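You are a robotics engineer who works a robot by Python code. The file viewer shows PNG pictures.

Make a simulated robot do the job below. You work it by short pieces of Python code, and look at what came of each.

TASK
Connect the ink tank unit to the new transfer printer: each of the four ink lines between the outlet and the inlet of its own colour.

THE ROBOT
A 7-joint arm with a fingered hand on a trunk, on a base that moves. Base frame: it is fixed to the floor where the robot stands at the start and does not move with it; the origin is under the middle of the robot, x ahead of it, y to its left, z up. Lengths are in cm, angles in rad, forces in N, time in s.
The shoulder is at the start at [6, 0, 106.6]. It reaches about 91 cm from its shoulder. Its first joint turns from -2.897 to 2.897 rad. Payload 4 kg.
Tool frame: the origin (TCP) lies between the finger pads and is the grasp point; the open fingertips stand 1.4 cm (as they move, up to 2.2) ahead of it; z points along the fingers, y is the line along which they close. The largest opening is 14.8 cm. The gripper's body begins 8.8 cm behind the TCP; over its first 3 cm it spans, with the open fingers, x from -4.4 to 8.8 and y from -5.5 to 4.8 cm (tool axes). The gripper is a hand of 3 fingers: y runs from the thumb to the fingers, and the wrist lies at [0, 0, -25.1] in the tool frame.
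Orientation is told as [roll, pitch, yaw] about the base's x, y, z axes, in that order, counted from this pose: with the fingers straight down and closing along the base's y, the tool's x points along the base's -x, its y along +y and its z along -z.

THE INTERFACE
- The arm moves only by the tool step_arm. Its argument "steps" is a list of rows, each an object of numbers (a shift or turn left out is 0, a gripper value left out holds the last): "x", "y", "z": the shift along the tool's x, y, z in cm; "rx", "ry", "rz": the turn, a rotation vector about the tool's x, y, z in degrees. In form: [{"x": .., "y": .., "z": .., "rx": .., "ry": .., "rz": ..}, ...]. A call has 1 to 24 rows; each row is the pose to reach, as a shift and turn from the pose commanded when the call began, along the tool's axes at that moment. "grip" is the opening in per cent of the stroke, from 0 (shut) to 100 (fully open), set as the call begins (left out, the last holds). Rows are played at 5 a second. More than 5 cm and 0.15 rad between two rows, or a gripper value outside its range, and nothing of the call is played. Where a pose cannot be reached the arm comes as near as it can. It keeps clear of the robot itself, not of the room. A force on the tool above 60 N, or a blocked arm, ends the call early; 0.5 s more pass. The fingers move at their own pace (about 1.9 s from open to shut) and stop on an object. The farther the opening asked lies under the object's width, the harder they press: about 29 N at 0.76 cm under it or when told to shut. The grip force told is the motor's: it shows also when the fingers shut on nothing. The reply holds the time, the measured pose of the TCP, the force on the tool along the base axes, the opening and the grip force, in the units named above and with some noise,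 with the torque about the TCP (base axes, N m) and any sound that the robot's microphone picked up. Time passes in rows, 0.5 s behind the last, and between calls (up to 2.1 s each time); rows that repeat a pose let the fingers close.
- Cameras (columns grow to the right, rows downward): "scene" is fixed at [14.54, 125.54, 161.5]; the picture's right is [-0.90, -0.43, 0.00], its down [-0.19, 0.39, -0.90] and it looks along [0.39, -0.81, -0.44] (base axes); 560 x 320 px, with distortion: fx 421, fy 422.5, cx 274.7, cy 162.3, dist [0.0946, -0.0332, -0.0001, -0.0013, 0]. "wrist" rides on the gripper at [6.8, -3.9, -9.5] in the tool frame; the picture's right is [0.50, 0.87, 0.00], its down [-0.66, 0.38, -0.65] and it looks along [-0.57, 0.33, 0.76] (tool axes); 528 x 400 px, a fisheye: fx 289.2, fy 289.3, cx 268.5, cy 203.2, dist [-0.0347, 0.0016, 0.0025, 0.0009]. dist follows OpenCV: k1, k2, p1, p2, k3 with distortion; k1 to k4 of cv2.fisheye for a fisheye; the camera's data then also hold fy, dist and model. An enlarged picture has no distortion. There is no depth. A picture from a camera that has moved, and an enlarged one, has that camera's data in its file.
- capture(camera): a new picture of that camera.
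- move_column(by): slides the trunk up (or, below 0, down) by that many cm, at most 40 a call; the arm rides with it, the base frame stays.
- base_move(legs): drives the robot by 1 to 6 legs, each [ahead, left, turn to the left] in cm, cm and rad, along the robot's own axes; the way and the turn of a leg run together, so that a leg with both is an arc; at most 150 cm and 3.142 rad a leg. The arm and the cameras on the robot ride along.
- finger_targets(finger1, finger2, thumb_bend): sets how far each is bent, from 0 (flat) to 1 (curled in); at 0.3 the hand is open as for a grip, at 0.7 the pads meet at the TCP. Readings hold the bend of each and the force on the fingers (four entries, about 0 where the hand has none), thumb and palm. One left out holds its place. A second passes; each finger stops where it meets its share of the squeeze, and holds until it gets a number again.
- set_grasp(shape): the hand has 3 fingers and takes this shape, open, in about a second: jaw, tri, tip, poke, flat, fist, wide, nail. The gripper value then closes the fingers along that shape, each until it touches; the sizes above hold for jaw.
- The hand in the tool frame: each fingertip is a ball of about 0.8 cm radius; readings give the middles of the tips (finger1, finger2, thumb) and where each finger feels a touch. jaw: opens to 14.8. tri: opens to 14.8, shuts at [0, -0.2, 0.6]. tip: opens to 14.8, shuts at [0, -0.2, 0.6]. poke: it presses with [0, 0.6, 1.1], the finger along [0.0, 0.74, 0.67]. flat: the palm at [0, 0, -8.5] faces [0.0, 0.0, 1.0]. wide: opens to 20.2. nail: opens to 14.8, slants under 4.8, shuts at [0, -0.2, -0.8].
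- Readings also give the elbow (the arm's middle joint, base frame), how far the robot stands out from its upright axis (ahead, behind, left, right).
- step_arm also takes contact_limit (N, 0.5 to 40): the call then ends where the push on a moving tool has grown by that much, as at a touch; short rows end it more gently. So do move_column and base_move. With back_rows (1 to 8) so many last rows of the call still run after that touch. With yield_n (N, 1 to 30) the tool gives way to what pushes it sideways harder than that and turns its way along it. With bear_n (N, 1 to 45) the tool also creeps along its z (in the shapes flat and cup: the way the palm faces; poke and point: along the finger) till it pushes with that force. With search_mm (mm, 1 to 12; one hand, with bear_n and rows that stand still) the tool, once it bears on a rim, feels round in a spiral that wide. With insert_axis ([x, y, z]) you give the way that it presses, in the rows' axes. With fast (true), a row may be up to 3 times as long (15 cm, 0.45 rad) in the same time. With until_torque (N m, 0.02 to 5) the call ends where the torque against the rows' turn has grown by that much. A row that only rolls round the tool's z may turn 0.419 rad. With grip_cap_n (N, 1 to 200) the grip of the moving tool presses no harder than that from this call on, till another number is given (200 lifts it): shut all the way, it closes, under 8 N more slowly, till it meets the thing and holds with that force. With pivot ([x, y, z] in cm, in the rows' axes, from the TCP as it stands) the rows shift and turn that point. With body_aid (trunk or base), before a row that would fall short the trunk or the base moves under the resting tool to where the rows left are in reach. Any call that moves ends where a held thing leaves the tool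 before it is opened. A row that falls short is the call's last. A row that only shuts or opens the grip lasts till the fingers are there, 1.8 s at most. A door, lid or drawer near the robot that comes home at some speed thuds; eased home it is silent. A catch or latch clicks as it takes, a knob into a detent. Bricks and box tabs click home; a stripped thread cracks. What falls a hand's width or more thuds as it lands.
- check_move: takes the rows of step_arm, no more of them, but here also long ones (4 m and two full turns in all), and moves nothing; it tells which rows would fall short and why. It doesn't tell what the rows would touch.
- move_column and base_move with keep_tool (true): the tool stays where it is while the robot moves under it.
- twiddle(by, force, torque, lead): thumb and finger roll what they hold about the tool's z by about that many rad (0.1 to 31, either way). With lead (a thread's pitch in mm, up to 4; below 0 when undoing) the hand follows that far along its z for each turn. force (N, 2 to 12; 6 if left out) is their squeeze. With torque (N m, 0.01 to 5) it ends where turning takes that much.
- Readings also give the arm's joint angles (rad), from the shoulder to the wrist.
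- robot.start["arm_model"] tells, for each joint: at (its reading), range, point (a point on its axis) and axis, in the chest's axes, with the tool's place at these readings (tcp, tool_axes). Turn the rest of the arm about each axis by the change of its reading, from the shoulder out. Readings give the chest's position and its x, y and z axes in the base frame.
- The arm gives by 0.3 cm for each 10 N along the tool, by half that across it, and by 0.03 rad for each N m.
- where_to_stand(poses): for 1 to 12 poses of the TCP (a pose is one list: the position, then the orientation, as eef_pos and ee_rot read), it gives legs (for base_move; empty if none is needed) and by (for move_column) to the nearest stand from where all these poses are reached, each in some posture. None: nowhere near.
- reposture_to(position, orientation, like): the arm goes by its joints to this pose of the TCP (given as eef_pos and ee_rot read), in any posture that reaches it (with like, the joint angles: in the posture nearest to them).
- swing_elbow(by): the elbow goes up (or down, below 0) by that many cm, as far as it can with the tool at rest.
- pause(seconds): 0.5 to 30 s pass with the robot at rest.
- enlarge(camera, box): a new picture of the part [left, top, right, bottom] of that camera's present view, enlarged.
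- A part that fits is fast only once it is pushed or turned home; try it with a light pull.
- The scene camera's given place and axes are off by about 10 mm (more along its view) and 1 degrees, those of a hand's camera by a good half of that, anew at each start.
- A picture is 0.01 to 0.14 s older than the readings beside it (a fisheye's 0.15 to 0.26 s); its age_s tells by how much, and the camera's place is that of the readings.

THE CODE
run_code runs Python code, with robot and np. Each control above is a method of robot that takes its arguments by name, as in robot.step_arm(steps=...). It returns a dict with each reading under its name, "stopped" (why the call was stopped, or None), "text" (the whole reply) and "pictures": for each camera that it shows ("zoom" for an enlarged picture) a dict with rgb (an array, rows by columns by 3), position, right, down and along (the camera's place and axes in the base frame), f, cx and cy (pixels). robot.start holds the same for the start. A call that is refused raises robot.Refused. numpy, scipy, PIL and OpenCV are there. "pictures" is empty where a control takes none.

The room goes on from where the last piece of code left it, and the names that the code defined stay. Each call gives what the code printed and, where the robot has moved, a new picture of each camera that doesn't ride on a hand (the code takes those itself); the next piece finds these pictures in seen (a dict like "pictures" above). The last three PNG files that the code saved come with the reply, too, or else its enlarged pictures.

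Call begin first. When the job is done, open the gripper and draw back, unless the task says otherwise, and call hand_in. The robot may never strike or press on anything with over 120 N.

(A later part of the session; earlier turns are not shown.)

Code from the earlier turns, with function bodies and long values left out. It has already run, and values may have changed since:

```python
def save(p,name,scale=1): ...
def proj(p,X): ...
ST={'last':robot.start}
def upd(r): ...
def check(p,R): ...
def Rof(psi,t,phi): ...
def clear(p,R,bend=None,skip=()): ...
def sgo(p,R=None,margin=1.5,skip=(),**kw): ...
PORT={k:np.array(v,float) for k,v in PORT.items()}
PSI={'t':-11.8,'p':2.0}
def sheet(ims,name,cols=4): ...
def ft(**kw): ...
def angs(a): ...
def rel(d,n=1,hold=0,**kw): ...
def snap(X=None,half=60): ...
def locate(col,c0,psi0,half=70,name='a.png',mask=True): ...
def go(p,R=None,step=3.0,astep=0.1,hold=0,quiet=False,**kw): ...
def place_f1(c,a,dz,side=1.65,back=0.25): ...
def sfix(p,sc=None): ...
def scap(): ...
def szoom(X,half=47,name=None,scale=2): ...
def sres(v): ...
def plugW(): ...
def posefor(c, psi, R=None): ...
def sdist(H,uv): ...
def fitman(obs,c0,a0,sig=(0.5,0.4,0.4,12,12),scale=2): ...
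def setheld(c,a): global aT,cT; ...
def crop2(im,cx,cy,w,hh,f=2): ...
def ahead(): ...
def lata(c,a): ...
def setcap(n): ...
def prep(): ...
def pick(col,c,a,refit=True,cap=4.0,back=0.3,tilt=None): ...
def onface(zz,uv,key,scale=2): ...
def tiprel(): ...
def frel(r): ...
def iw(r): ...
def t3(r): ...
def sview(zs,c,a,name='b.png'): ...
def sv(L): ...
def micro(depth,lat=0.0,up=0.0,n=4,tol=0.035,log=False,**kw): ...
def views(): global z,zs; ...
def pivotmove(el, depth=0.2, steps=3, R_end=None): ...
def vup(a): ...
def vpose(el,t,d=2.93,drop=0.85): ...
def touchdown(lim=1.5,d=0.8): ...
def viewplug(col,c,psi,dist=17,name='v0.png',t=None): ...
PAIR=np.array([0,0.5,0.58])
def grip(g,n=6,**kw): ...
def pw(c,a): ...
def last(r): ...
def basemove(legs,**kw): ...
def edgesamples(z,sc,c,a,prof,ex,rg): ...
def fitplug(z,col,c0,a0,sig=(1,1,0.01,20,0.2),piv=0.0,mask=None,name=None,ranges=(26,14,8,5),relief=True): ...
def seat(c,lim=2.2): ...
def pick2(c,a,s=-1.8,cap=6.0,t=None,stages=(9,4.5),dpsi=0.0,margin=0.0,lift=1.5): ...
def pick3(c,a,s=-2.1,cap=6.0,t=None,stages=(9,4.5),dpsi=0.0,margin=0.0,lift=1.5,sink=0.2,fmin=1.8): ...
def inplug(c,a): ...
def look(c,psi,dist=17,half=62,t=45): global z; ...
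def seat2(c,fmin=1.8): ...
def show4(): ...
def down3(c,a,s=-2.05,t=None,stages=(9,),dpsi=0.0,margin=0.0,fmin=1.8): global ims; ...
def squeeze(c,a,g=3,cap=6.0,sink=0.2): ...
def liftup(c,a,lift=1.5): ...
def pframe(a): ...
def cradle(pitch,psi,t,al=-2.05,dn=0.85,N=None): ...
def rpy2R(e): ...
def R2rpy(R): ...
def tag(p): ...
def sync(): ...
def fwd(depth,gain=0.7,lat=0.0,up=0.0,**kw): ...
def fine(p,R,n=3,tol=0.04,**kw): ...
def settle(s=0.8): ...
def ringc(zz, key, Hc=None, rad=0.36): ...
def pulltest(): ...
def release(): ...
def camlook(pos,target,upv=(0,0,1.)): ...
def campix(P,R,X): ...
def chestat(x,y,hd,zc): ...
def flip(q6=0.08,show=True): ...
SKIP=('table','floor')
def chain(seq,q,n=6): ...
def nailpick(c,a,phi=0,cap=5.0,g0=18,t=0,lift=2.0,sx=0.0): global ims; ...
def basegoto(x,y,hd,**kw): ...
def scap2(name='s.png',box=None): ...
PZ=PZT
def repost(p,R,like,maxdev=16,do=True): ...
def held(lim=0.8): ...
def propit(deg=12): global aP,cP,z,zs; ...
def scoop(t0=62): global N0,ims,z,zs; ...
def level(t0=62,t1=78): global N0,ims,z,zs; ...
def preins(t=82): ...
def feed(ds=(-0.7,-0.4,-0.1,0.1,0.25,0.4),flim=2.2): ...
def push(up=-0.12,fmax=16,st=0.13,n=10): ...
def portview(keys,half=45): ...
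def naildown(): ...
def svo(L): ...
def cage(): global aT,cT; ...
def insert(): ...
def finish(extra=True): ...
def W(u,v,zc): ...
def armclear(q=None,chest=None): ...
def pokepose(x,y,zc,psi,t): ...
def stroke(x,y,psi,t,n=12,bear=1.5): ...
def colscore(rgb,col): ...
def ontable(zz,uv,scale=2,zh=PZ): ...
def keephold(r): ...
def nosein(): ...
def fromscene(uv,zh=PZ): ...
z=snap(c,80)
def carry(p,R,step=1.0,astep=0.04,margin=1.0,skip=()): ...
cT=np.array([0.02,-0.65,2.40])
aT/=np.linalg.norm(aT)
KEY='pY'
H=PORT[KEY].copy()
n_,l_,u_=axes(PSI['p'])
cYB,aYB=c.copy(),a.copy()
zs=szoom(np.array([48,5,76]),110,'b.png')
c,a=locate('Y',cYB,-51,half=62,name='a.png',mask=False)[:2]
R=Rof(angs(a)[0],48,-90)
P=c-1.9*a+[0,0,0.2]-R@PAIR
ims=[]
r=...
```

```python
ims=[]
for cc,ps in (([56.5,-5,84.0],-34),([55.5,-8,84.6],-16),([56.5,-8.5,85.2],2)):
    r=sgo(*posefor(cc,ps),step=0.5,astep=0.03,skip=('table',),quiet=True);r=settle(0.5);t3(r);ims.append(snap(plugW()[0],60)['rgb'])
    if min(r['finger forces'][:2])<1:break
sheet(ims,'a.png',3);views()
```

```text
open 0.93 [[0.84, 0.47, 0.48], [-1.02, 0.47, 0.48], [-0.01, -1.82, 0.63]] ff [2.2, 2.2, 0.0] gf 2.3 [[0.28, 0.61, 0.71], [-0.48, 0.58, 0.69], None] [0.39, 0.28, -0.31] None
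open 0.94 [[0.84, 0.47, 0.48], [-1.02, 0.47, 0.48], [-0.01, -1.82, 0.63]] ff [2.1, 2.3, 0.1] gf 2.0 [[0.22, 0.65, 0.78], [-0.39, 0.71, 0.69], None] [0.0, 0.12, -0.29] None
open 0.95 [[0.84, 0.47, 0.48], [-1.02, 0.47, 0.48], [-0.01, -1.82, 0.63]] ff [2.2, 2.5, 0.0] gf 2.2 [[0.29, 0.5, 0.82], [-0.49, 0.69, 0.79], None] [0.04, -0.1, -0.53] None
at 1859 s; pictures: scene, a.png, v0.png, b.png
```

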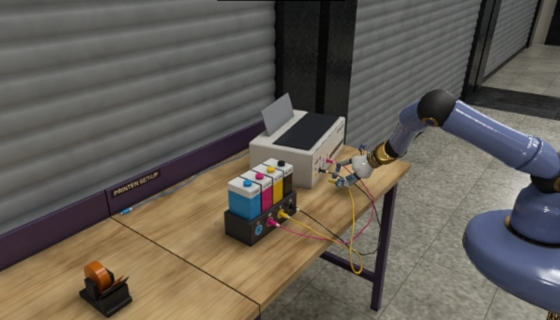

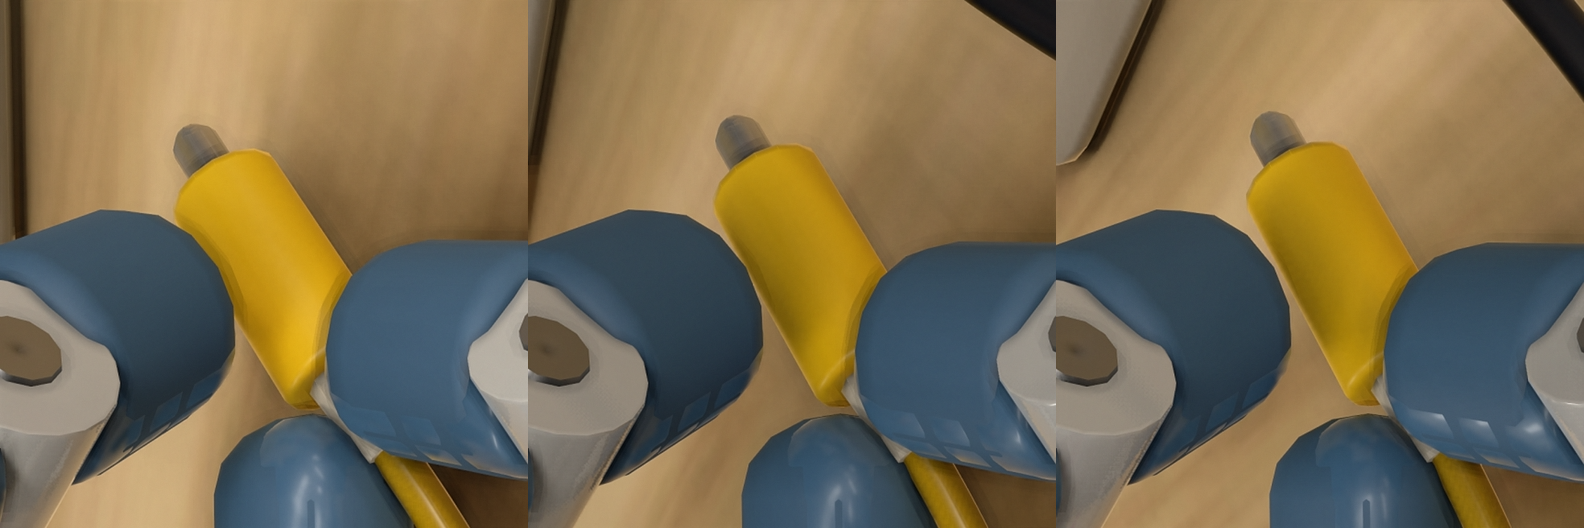

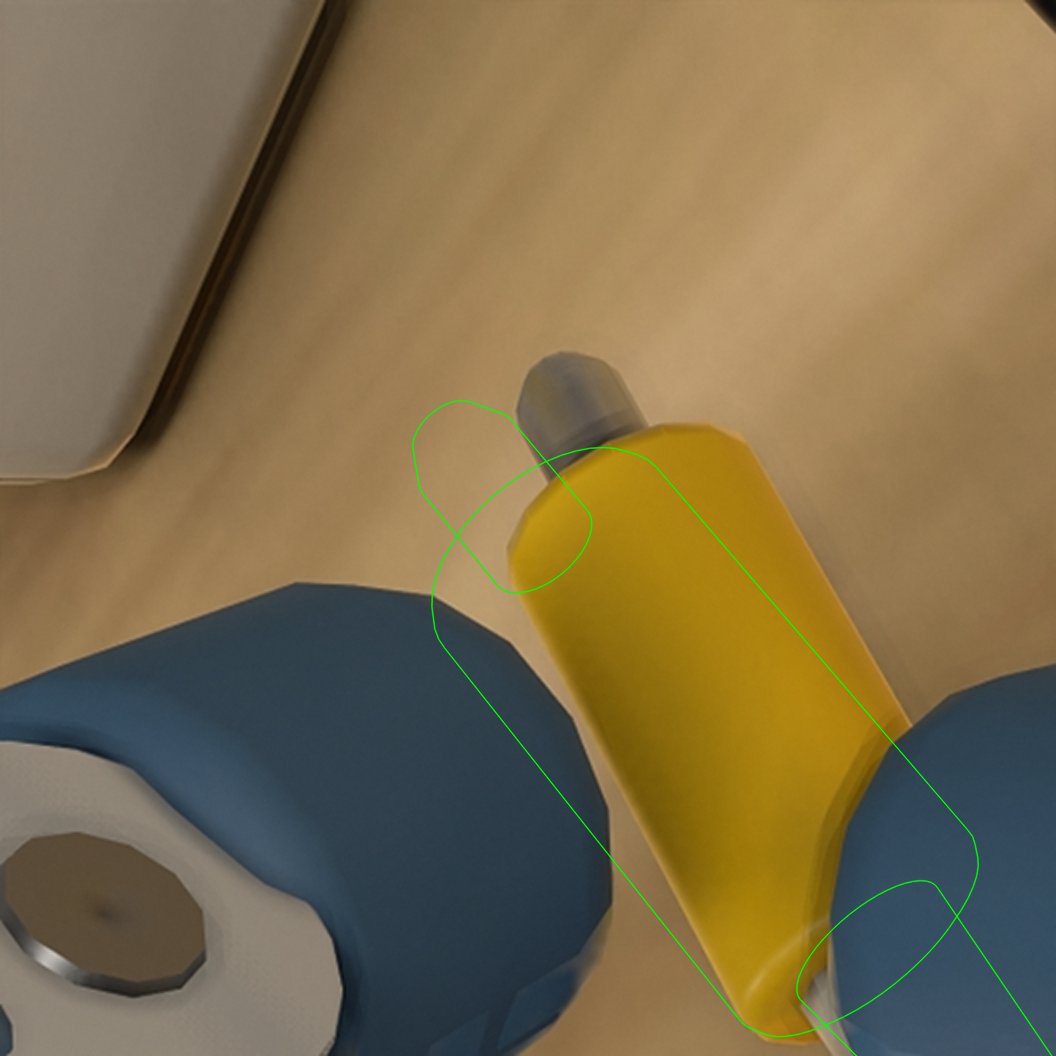

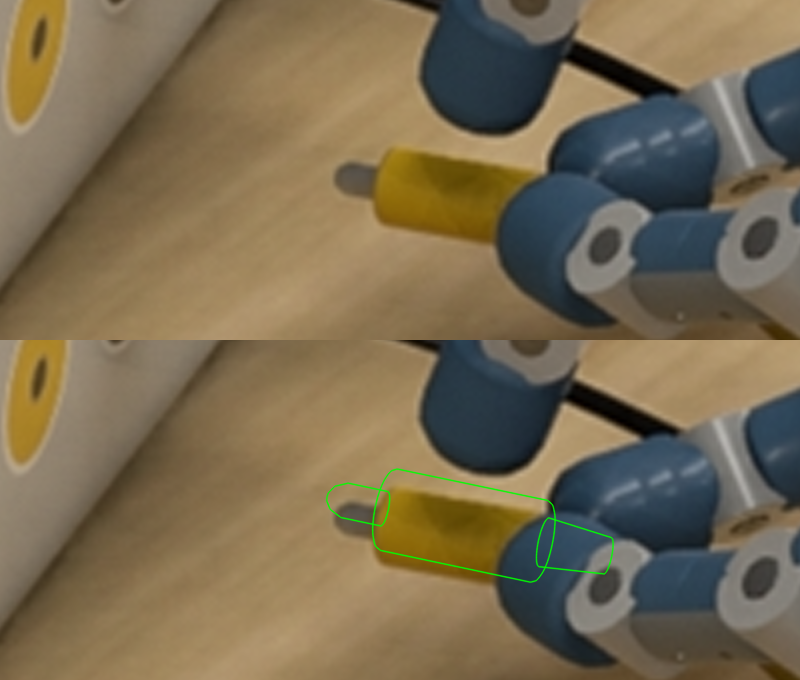

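```python
c,a=fitman([(z,'B',[(508,548),(525,512),(515,585),(600,750),(735,1010),(665,425),(710,423),(745,440),(820,572),(905,720)],1.0),
 (z,'P',[(517,410),(530,372),(565,352),(605,360),(645,422),(545,475)],1.0)],*plugW(),sig=(0.2,0.3,0.3,10,10))
setheld(c,a)
Pn,Rn=posefor(H-n_*(2.23+1.6),PSI['p']);print(check(Pn,Rn)[:60],clear(Pn,Rn))
r=go(Pn,Rn,step=0.5,astep=0.03,hold=3,quiet=True,contact_limit=3.0);t3(settle(0.6));views();print(plugW(),angs(plugW()[1]),r['joint angles'])
```

```text
fit [56.45 -8.42 85.06] [-6.63 -5.96] dx [ 0.03  0.04 -0.3   8.39 -5.95] rms 0.93 sd [0.04 0.04 0.06 0.6  0.77]
in hand [ 0.14 -0.43  2.47] [ 0.14 -0.58  0.8 ]
every row is in reach
fingertips at the last pose, as now be (4.11, 'table', 11)
open 0.95 [[0.84, 0.47, 0.48], [-1.02, 0.47, 0.48], [-0.01, -1.82, 0.63]] ff [2.2, 2.2, 0.0] gf 2.0 [[0.3, 0.53, 0.78], [-0.47, 0.62, 0.71], None] [0.17, 0.15, -0.38] None
(array([59.54, -7.99, 86.47]), array([1.  , 0.03, 0.  ])) [1.85 0.14] [-0.194, 1.089, -0.803, 1.761, -0.846, -0.993, -2.168]
at 1862 s; pictures: scene, v0.png, b.png
```

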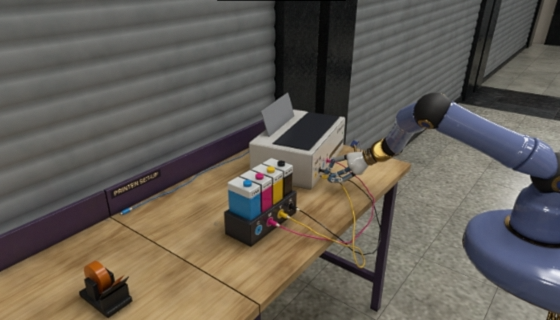

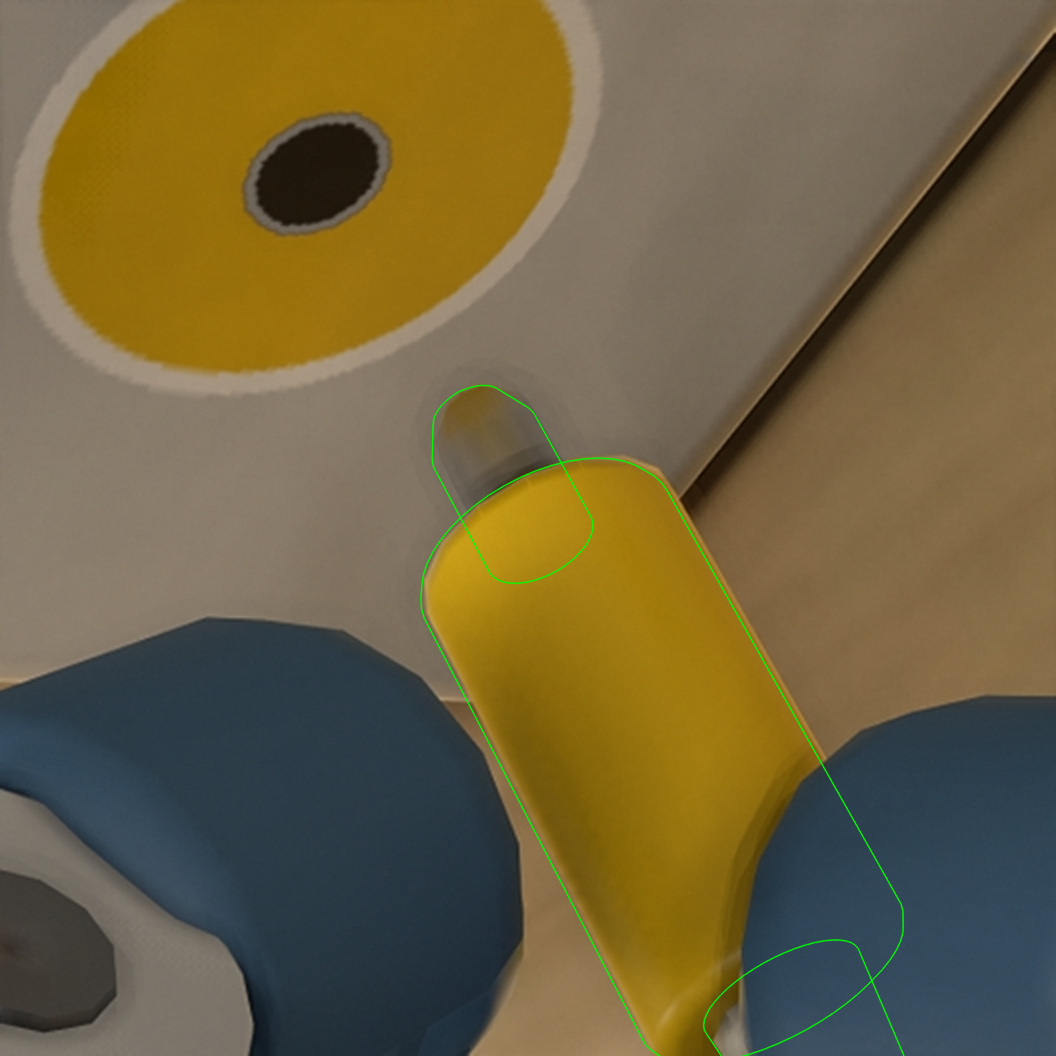

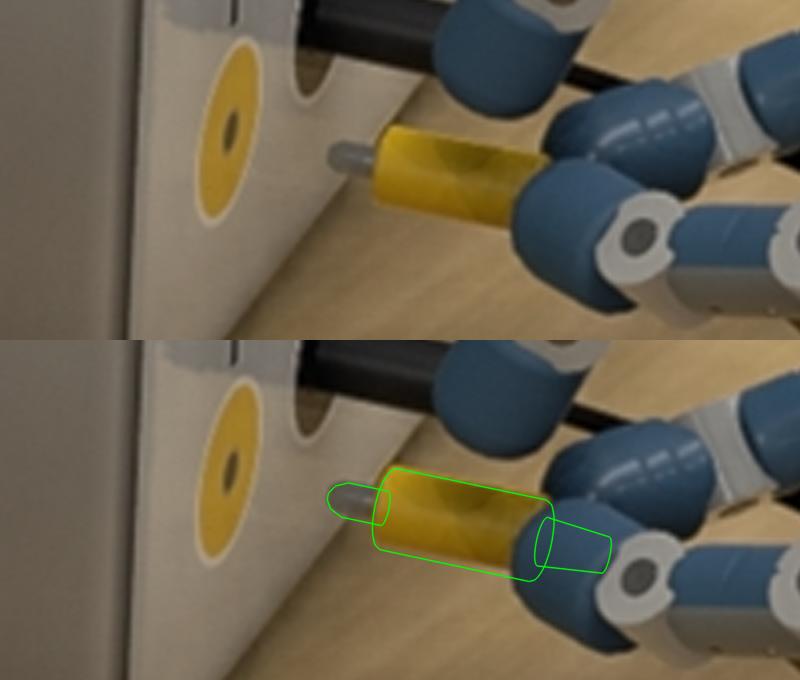

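```python
H=onface(z,(317,174),KEY);print(H,H-PORT[KEY])
off=(proj(zs,[H])[0]+.5)*2-.5-sv([(230,131)])[0];print(off)
def keephold(r): return r
nosein()
```

```text
[63.39 -7.77 86.52] [-0.    0.01 -0.1 ]
[-0.03  2.35]
tip [-0.7   0.11  0.13] F [ 0.2   0.09 -0.59] ff [2.3, 2.3, 0.0] [[0.84, 0.47, 0.48], [-0.01, -1.82, 0.63]] None []
tip [-0.57 -0.05 -0.03] F [ 0.58  0.38 -0.48] ff [2.2, 2.3, 0.0] [[0.84, 0.47, 0.48], [-0.01, -1.82, 0.63]] None []
tip [-0.15  0.04  0.07] F [0.2  0.3  0.04] ff [2.2, 2.2, 0.1] [[0.84, 0.47, 0.48], [-0.01, -1.82, 0.63]] None []
tip [-0.03  0.03 -0.02] F [-0.3   0.4  -0.46] ff [2.1, 2.3, 0.0] [[0.84, 0.47, 0.48], [-0.01, -1.82, 0.63]] None []
tip [ 0.28 -0.05 -0.09] F [-1.1  -0.53 -0.07] ff [2.4, 2.2, 0.0] [[0.9, 0.58, 0.52], [-0.01, -1.82, 0.63]] None []
tip [ 0.25  0.03 -0.  ] F [-1.67 -0.06 -0.25] ff [3.0, 2.4, 0.1] [[0.77, 0.6, 0.51], [-0.01, -1.82, 0.63]] None []
at 1869 s; pictures: scene, v0.png, b.png
```

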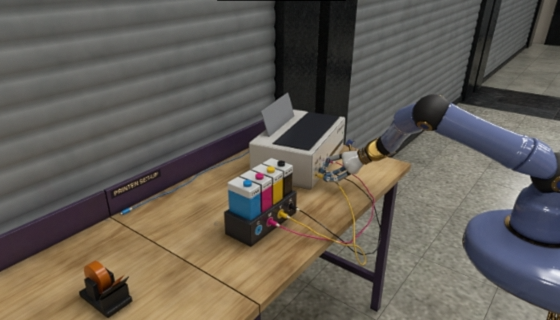

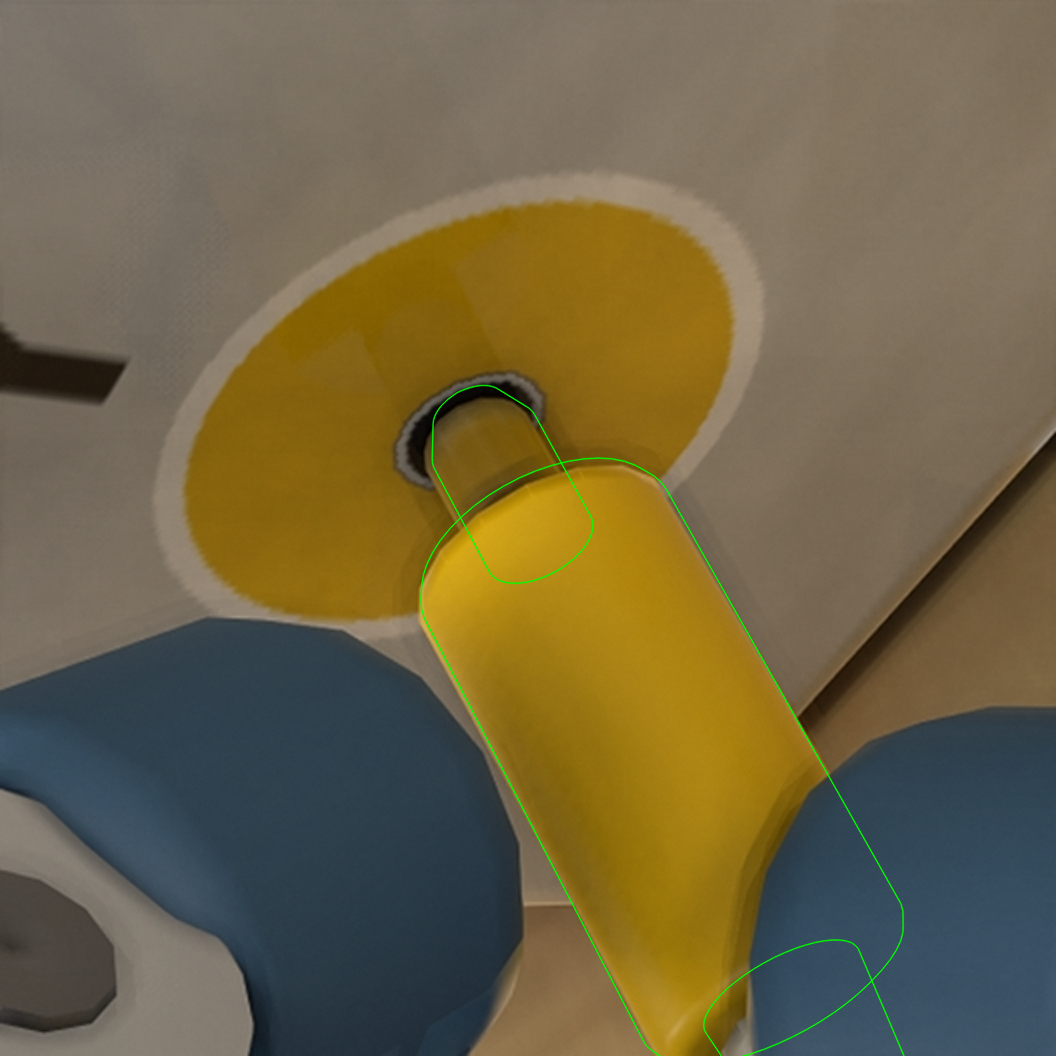

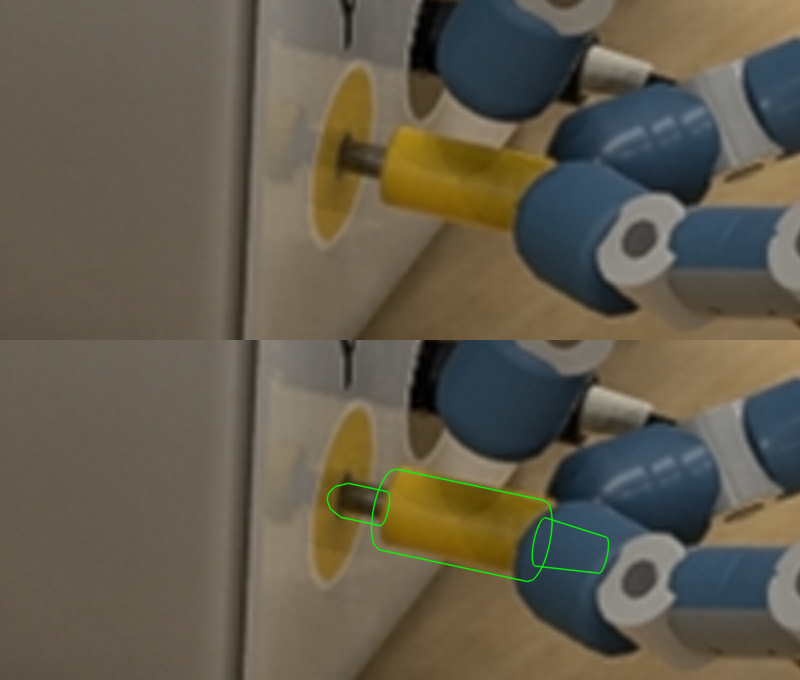

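```python
propit(11);t3(ST['last'])
```

```text
tip [ 0.36  0.03 -0.03] F [-1.9   0.07 -0.23] ff [3.5, 2.3, 0.0] [[0.77, 0.6, 0.51], [-0.01, -1.82, 0.63]] None []
open 4.19 [[1.67, 0.91, 0.58], [-1.71, 1.01, 0.6], [0.0, -4.47, 0.57]] ff [0.0, 0.0, 0.0] gf 0.0 None [-0.61, 0.25, 0.22] None
at 1875 s; pictures: scene, v0.png, b.png
```

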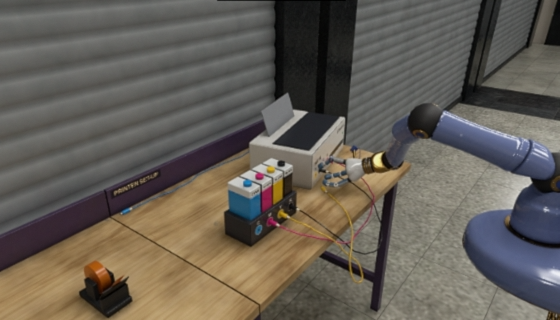

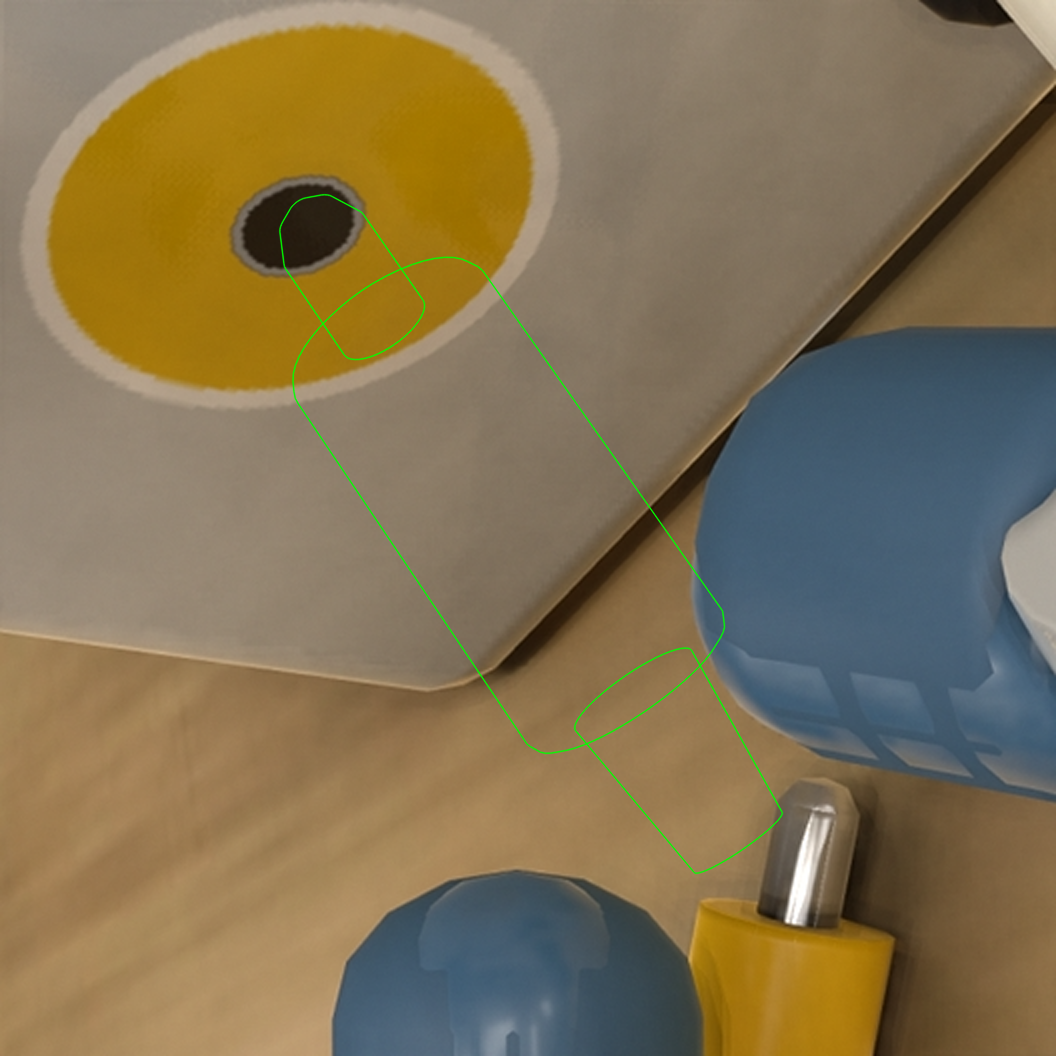

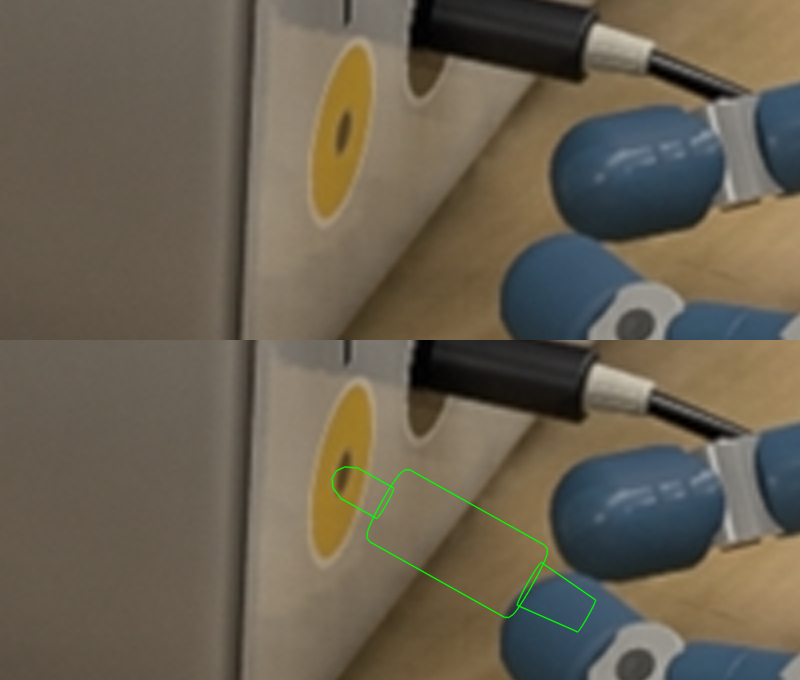

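```python
r=rel([-1,0.5,5],n=8,contact_limit=3.0);print(r['stopped']);r=rel([-2,0,5],n=4);settle(0.5)
zs=szoom(np.array([48,5,76]),110,'b.png')
c0=np.array([57,-6,PZ]);z=snap(c0,100);save(z,'v1.png',2)
```

```text
None
at 1879 s; pictures: scene, b.png, v1.png
```

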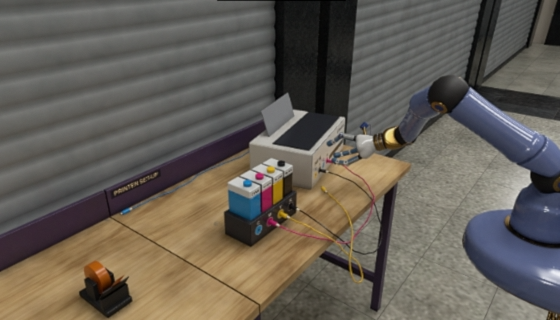

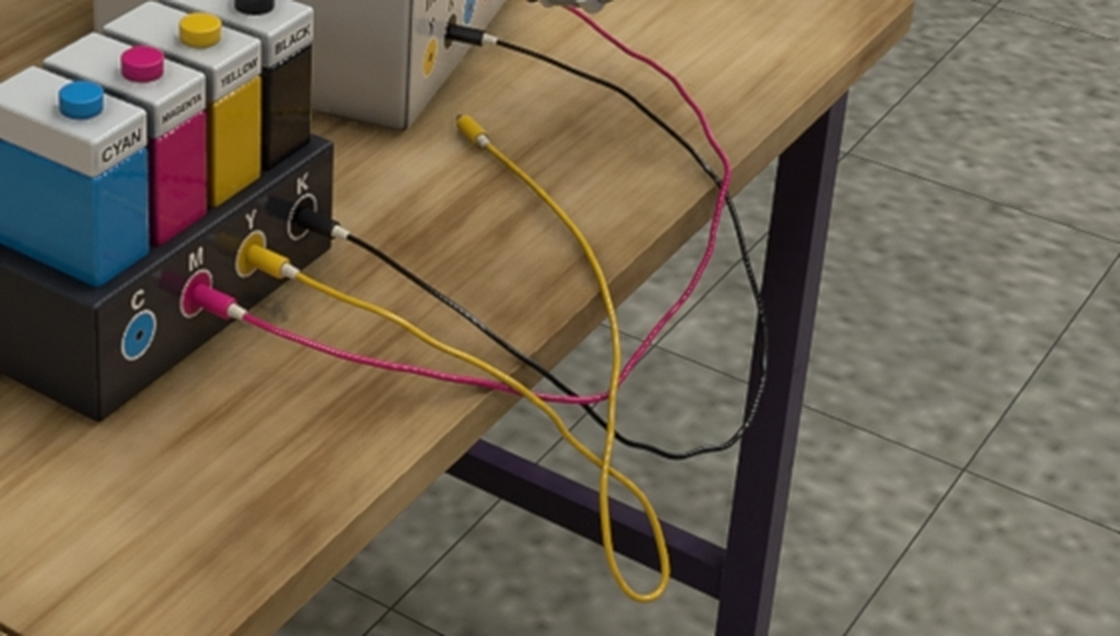

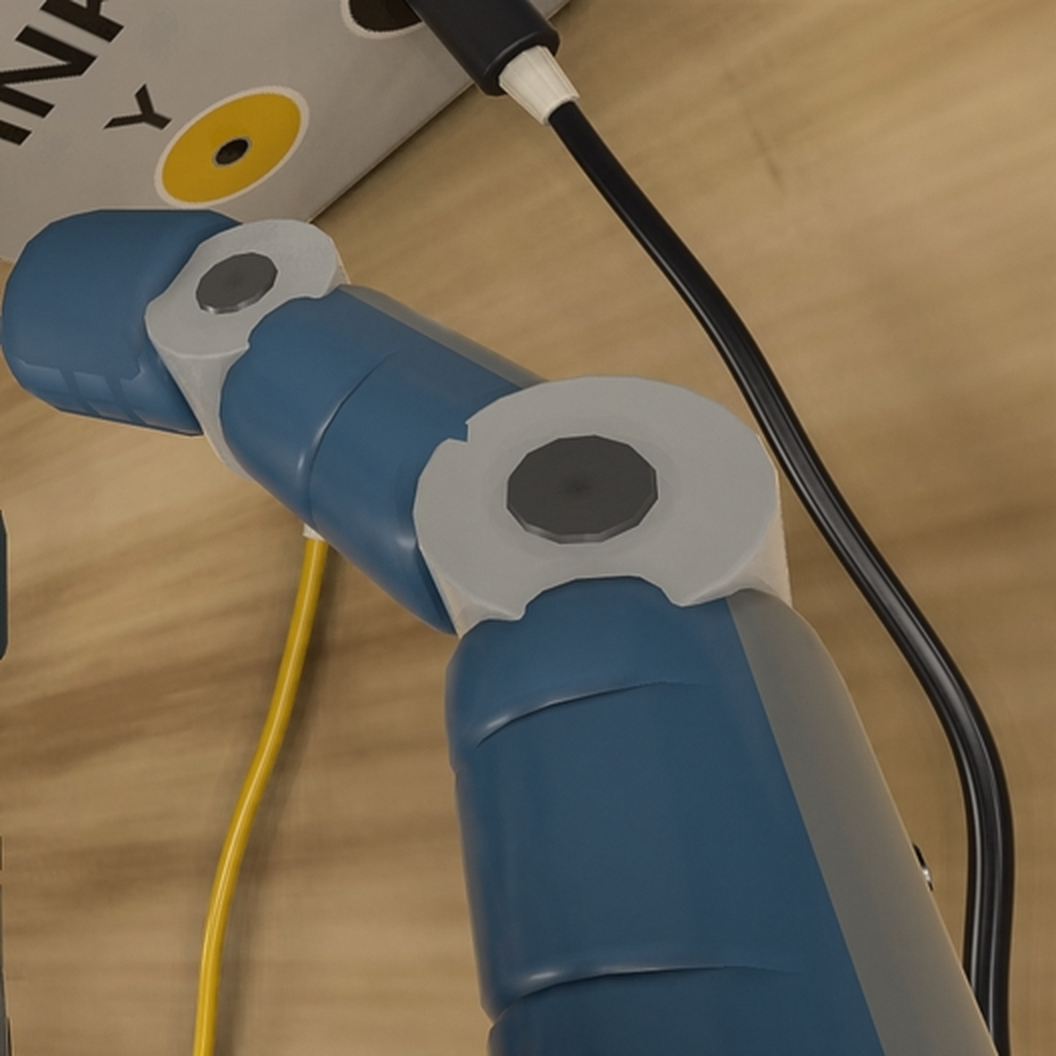

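```python
def pairpinch(c,a,s=-1.85,cap=8,dpsi=0.0):
    down3(c,a,s=s,t=48,stages=(7,),fmin=2.8,dpsi=dpsi)
    setcap(cap)
    r=ft(finger1=0.685,finger2=0.685,thumb_bend=0.655);r=settle(0.5);pw(c,a)
    seat2(c,3.0);pw(c,a)
    r=ft(finger1=0.73,finger2=0.73);r=settle(0.6);pw(c,a);t3(r);ims.append(snap(c,70)['rgb'])
    liftup(c,a,1.2)
grip(16,4,grip_cap_n=200)
c0=np.array([58.5,-6,PZ]);look(c0,-35,t=48,half=75)
c,a=locate('Y',c0,-35,half=62,name='v0.png',mask=False)[:2];print(c,angs(a))
R=Rof(angs(a)[0],48,-90);P=c-1.9*a+[0,0,0.2]-R@PAIR
print(clear(P,R,skip=SKIP),check(P,R)[:60])
```

```text
fit [58.95 -5.47 82.7 ] [-42.11   0.01] dx [-0.2  -0.03  0.    7.    0.01] n [97, 21] med 0.28
[58.95 -5.47 82.7 ] [-42.11   0.01]
(4.19, 'printer', 17) every row is in reach
fingertips at the last pose, as now be
at 1883 s; pictures: scene, v1.png, v0.png
```

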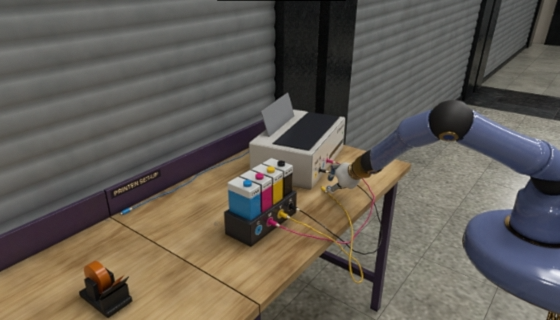

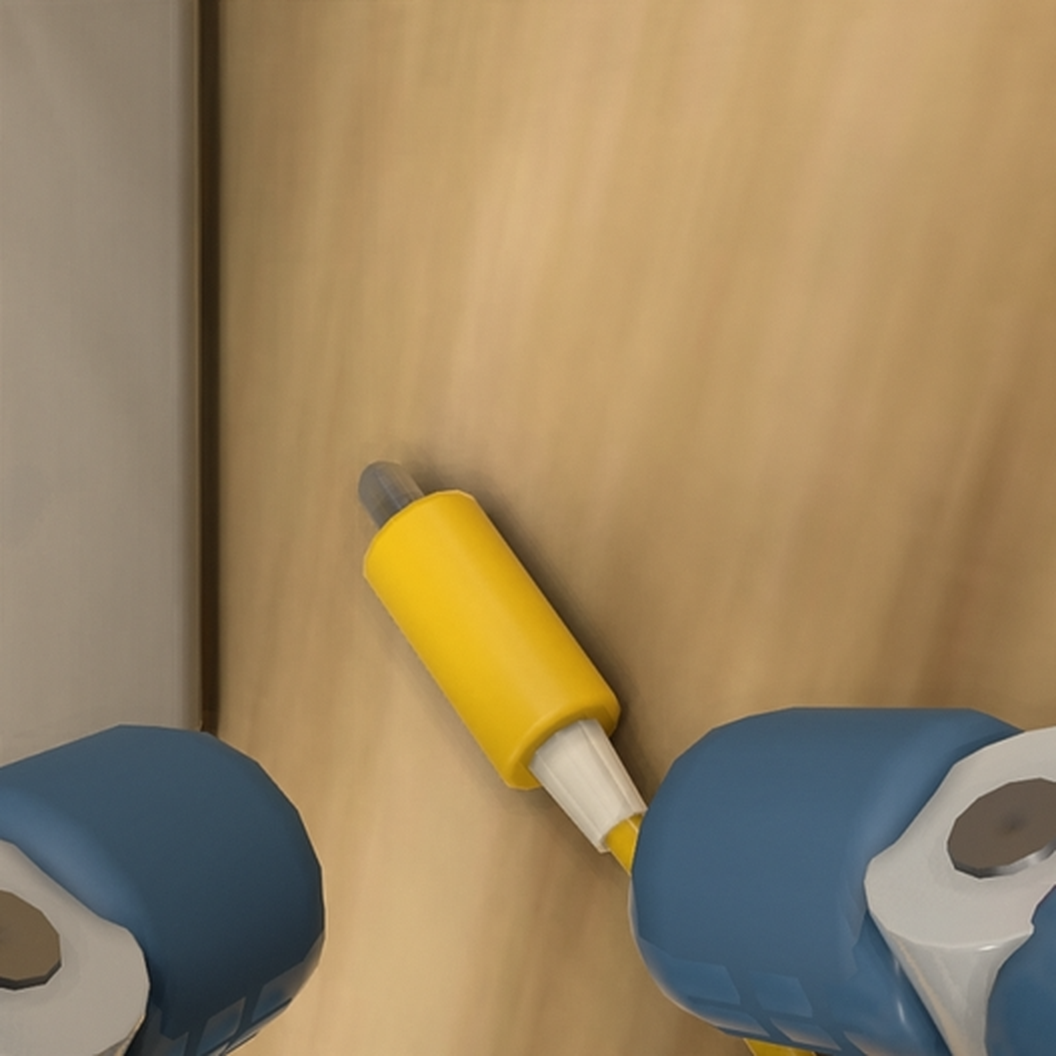

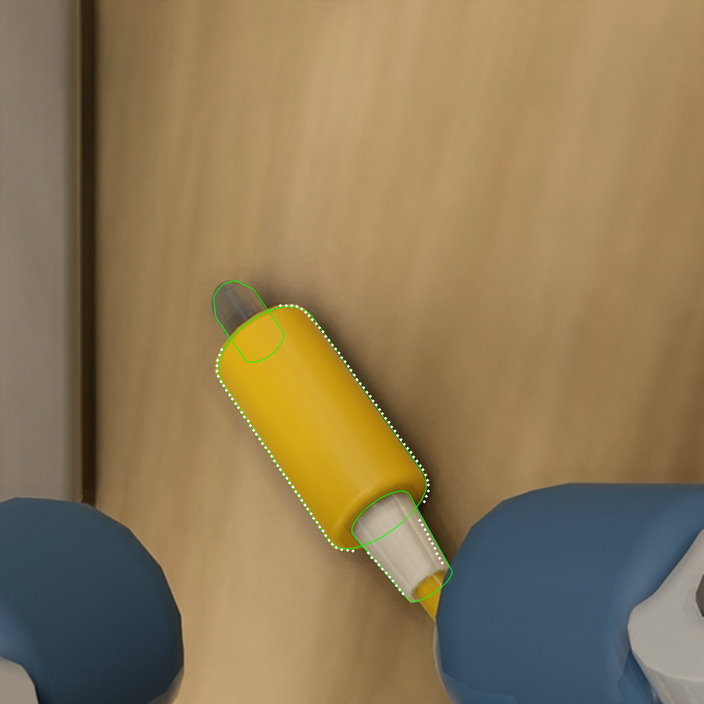

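```python
pairpinch(c,a,cap=9)
```

```text
open 2.4 lat [-1.85  1.55 -0.08] along [-2.18 -2.14 -0.18] up [0.56 0.59 2.78] ff [0.0, 0.0, 0.0] F [-0.28, 0.3, -0.24]
   open 2.47 lat [-1.89  1.57 -0.07] along [-2.24 -2.18 -0.17] up [0.28 0.3  2.48] ff [3.3, 0.7, 0.1] F [0.18, -0.19, 4.02]
   open 0.96 lat [-1.14  0.98  0.01] along [-2.06 -2.08 -0.75] up [0.16 0.21 1.7 ] ff [2.1, 0.9, 0.1] F [-0.34, -0.04, 3.16]
   open 0.94 lat [-1.1   1.   -0.03] along [-1.82 -1.78 -0.47] up [0.31 0.34 2.01] ff [1.1, 1.1, 0.1] F [0.4, -0.22, 1.51]
   open 1.01 lat [-1.08  0.95 -0.07] along [-2.07 -2.04 -0.59] up [0.29 0.28 2.01] ff [2.6, 2.7, 0.1] F [-0.05, -0.12, 4.39]
   open 0.72 lat [-0.86  0.91 -0.01] along [-1.74 -1.76 -0.43] up [0.46 0.59 1.91] ff [1.9, 2.2, 0.0] F [0.04, 0.27, -0.55]
open 0.72 [[0.88, 0.25, 0.56], [-0.89, 0.17, 0.45], [0.02, -1.7, 0.57]] ff [1.9, 2.2, 0.0] gf 2.2 [[0.31, 0.38, 0.72], [-0.3, 0.51, 0.73], None] [0.04, 0.27, -0.55] None
in hand [ 0.01 -0.56  2.16] [-0.   -0.67  0.75]
open 0.72 [[0.88, 0.25, 0.56], [-0.89, 0.17, 0.45], [0.02, -1.7, 0.57]] ff [1.9, 2.1, 0.1] gf 1.9 [[0.36, 0.35, 0.74], [-0.26, 0.49, 0.74], None] [-0.31, 0.05, -0.06] None
at 1914 s; pictures: scene, a.png
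```

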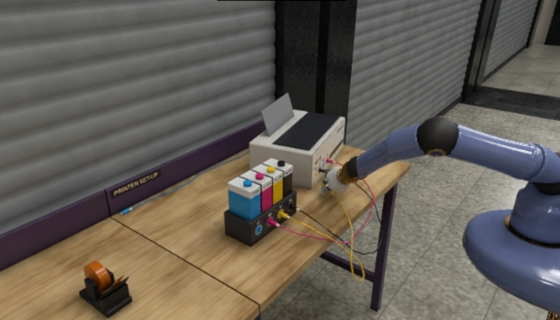

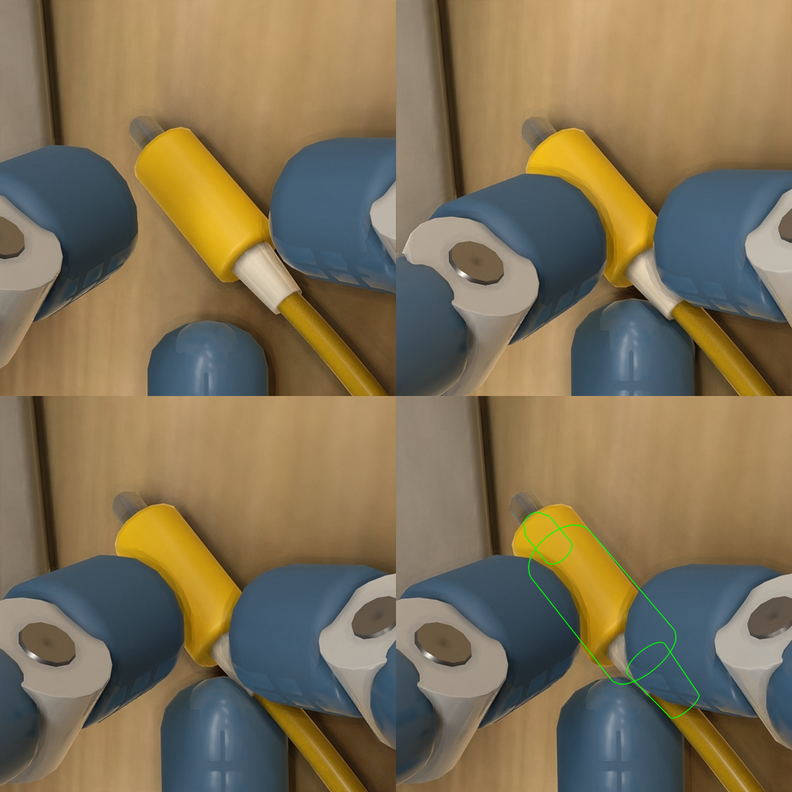

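```python
cT=cT+aT*0.3
ims=[]
for cc,ps in (([56.5,-7,84.2],-25),([56.5,-9.5,85.5],-8),([58.5,-10,87.5],2)):
    r=sgo(*posefor(cc,ps),step=0.5,astep=0.03,skip=('table',),quiet=True);r=settle(0.5);t3(r);ims.append(snap(plugW()[0],60)['rgb'])
    if min(r['finger forces'][:2])<1:break
sheet(ims,'a.png',3);views()
```

```text
open 0.73 [[0.88, 0.25, 0.56], [-0.89, 0.17, 0.45], [0.02, -1.7, 0.57]] ff [1.8, 2.1, 0.0] gf 1.4 [[0.35, 0.4, 0.68], [-0.3, 0.48, 0.78], None] [-0.2, 0.23, -0.54] None
open 0.71 [[0.9, 0.32, 0.46], [-0.89, 0.17, 0.45], [0.02, -1.7, 0.57]] ff [1.8, 2.0, 0.0] gf 2.0 [[0.23, 0.39, 0.8], [-0.27, 0.48, 0.7], None] [-0.28, 0.2, -0.28] None
open 0.71 [[0.9, 0.32, 0.46], [-0.89, 0.17, 0.45], [0.02, -1.7, 0.57]] ff [1.7, 2.0, 0.0] gf 2.3 [[0.38, 0.41, 0.79], [-0.25, 0.5, 0.71], None] [0.38, -0.13, 0.15] None
at 1923 s; pictures: scene, a.png, v0.png, b.png
```

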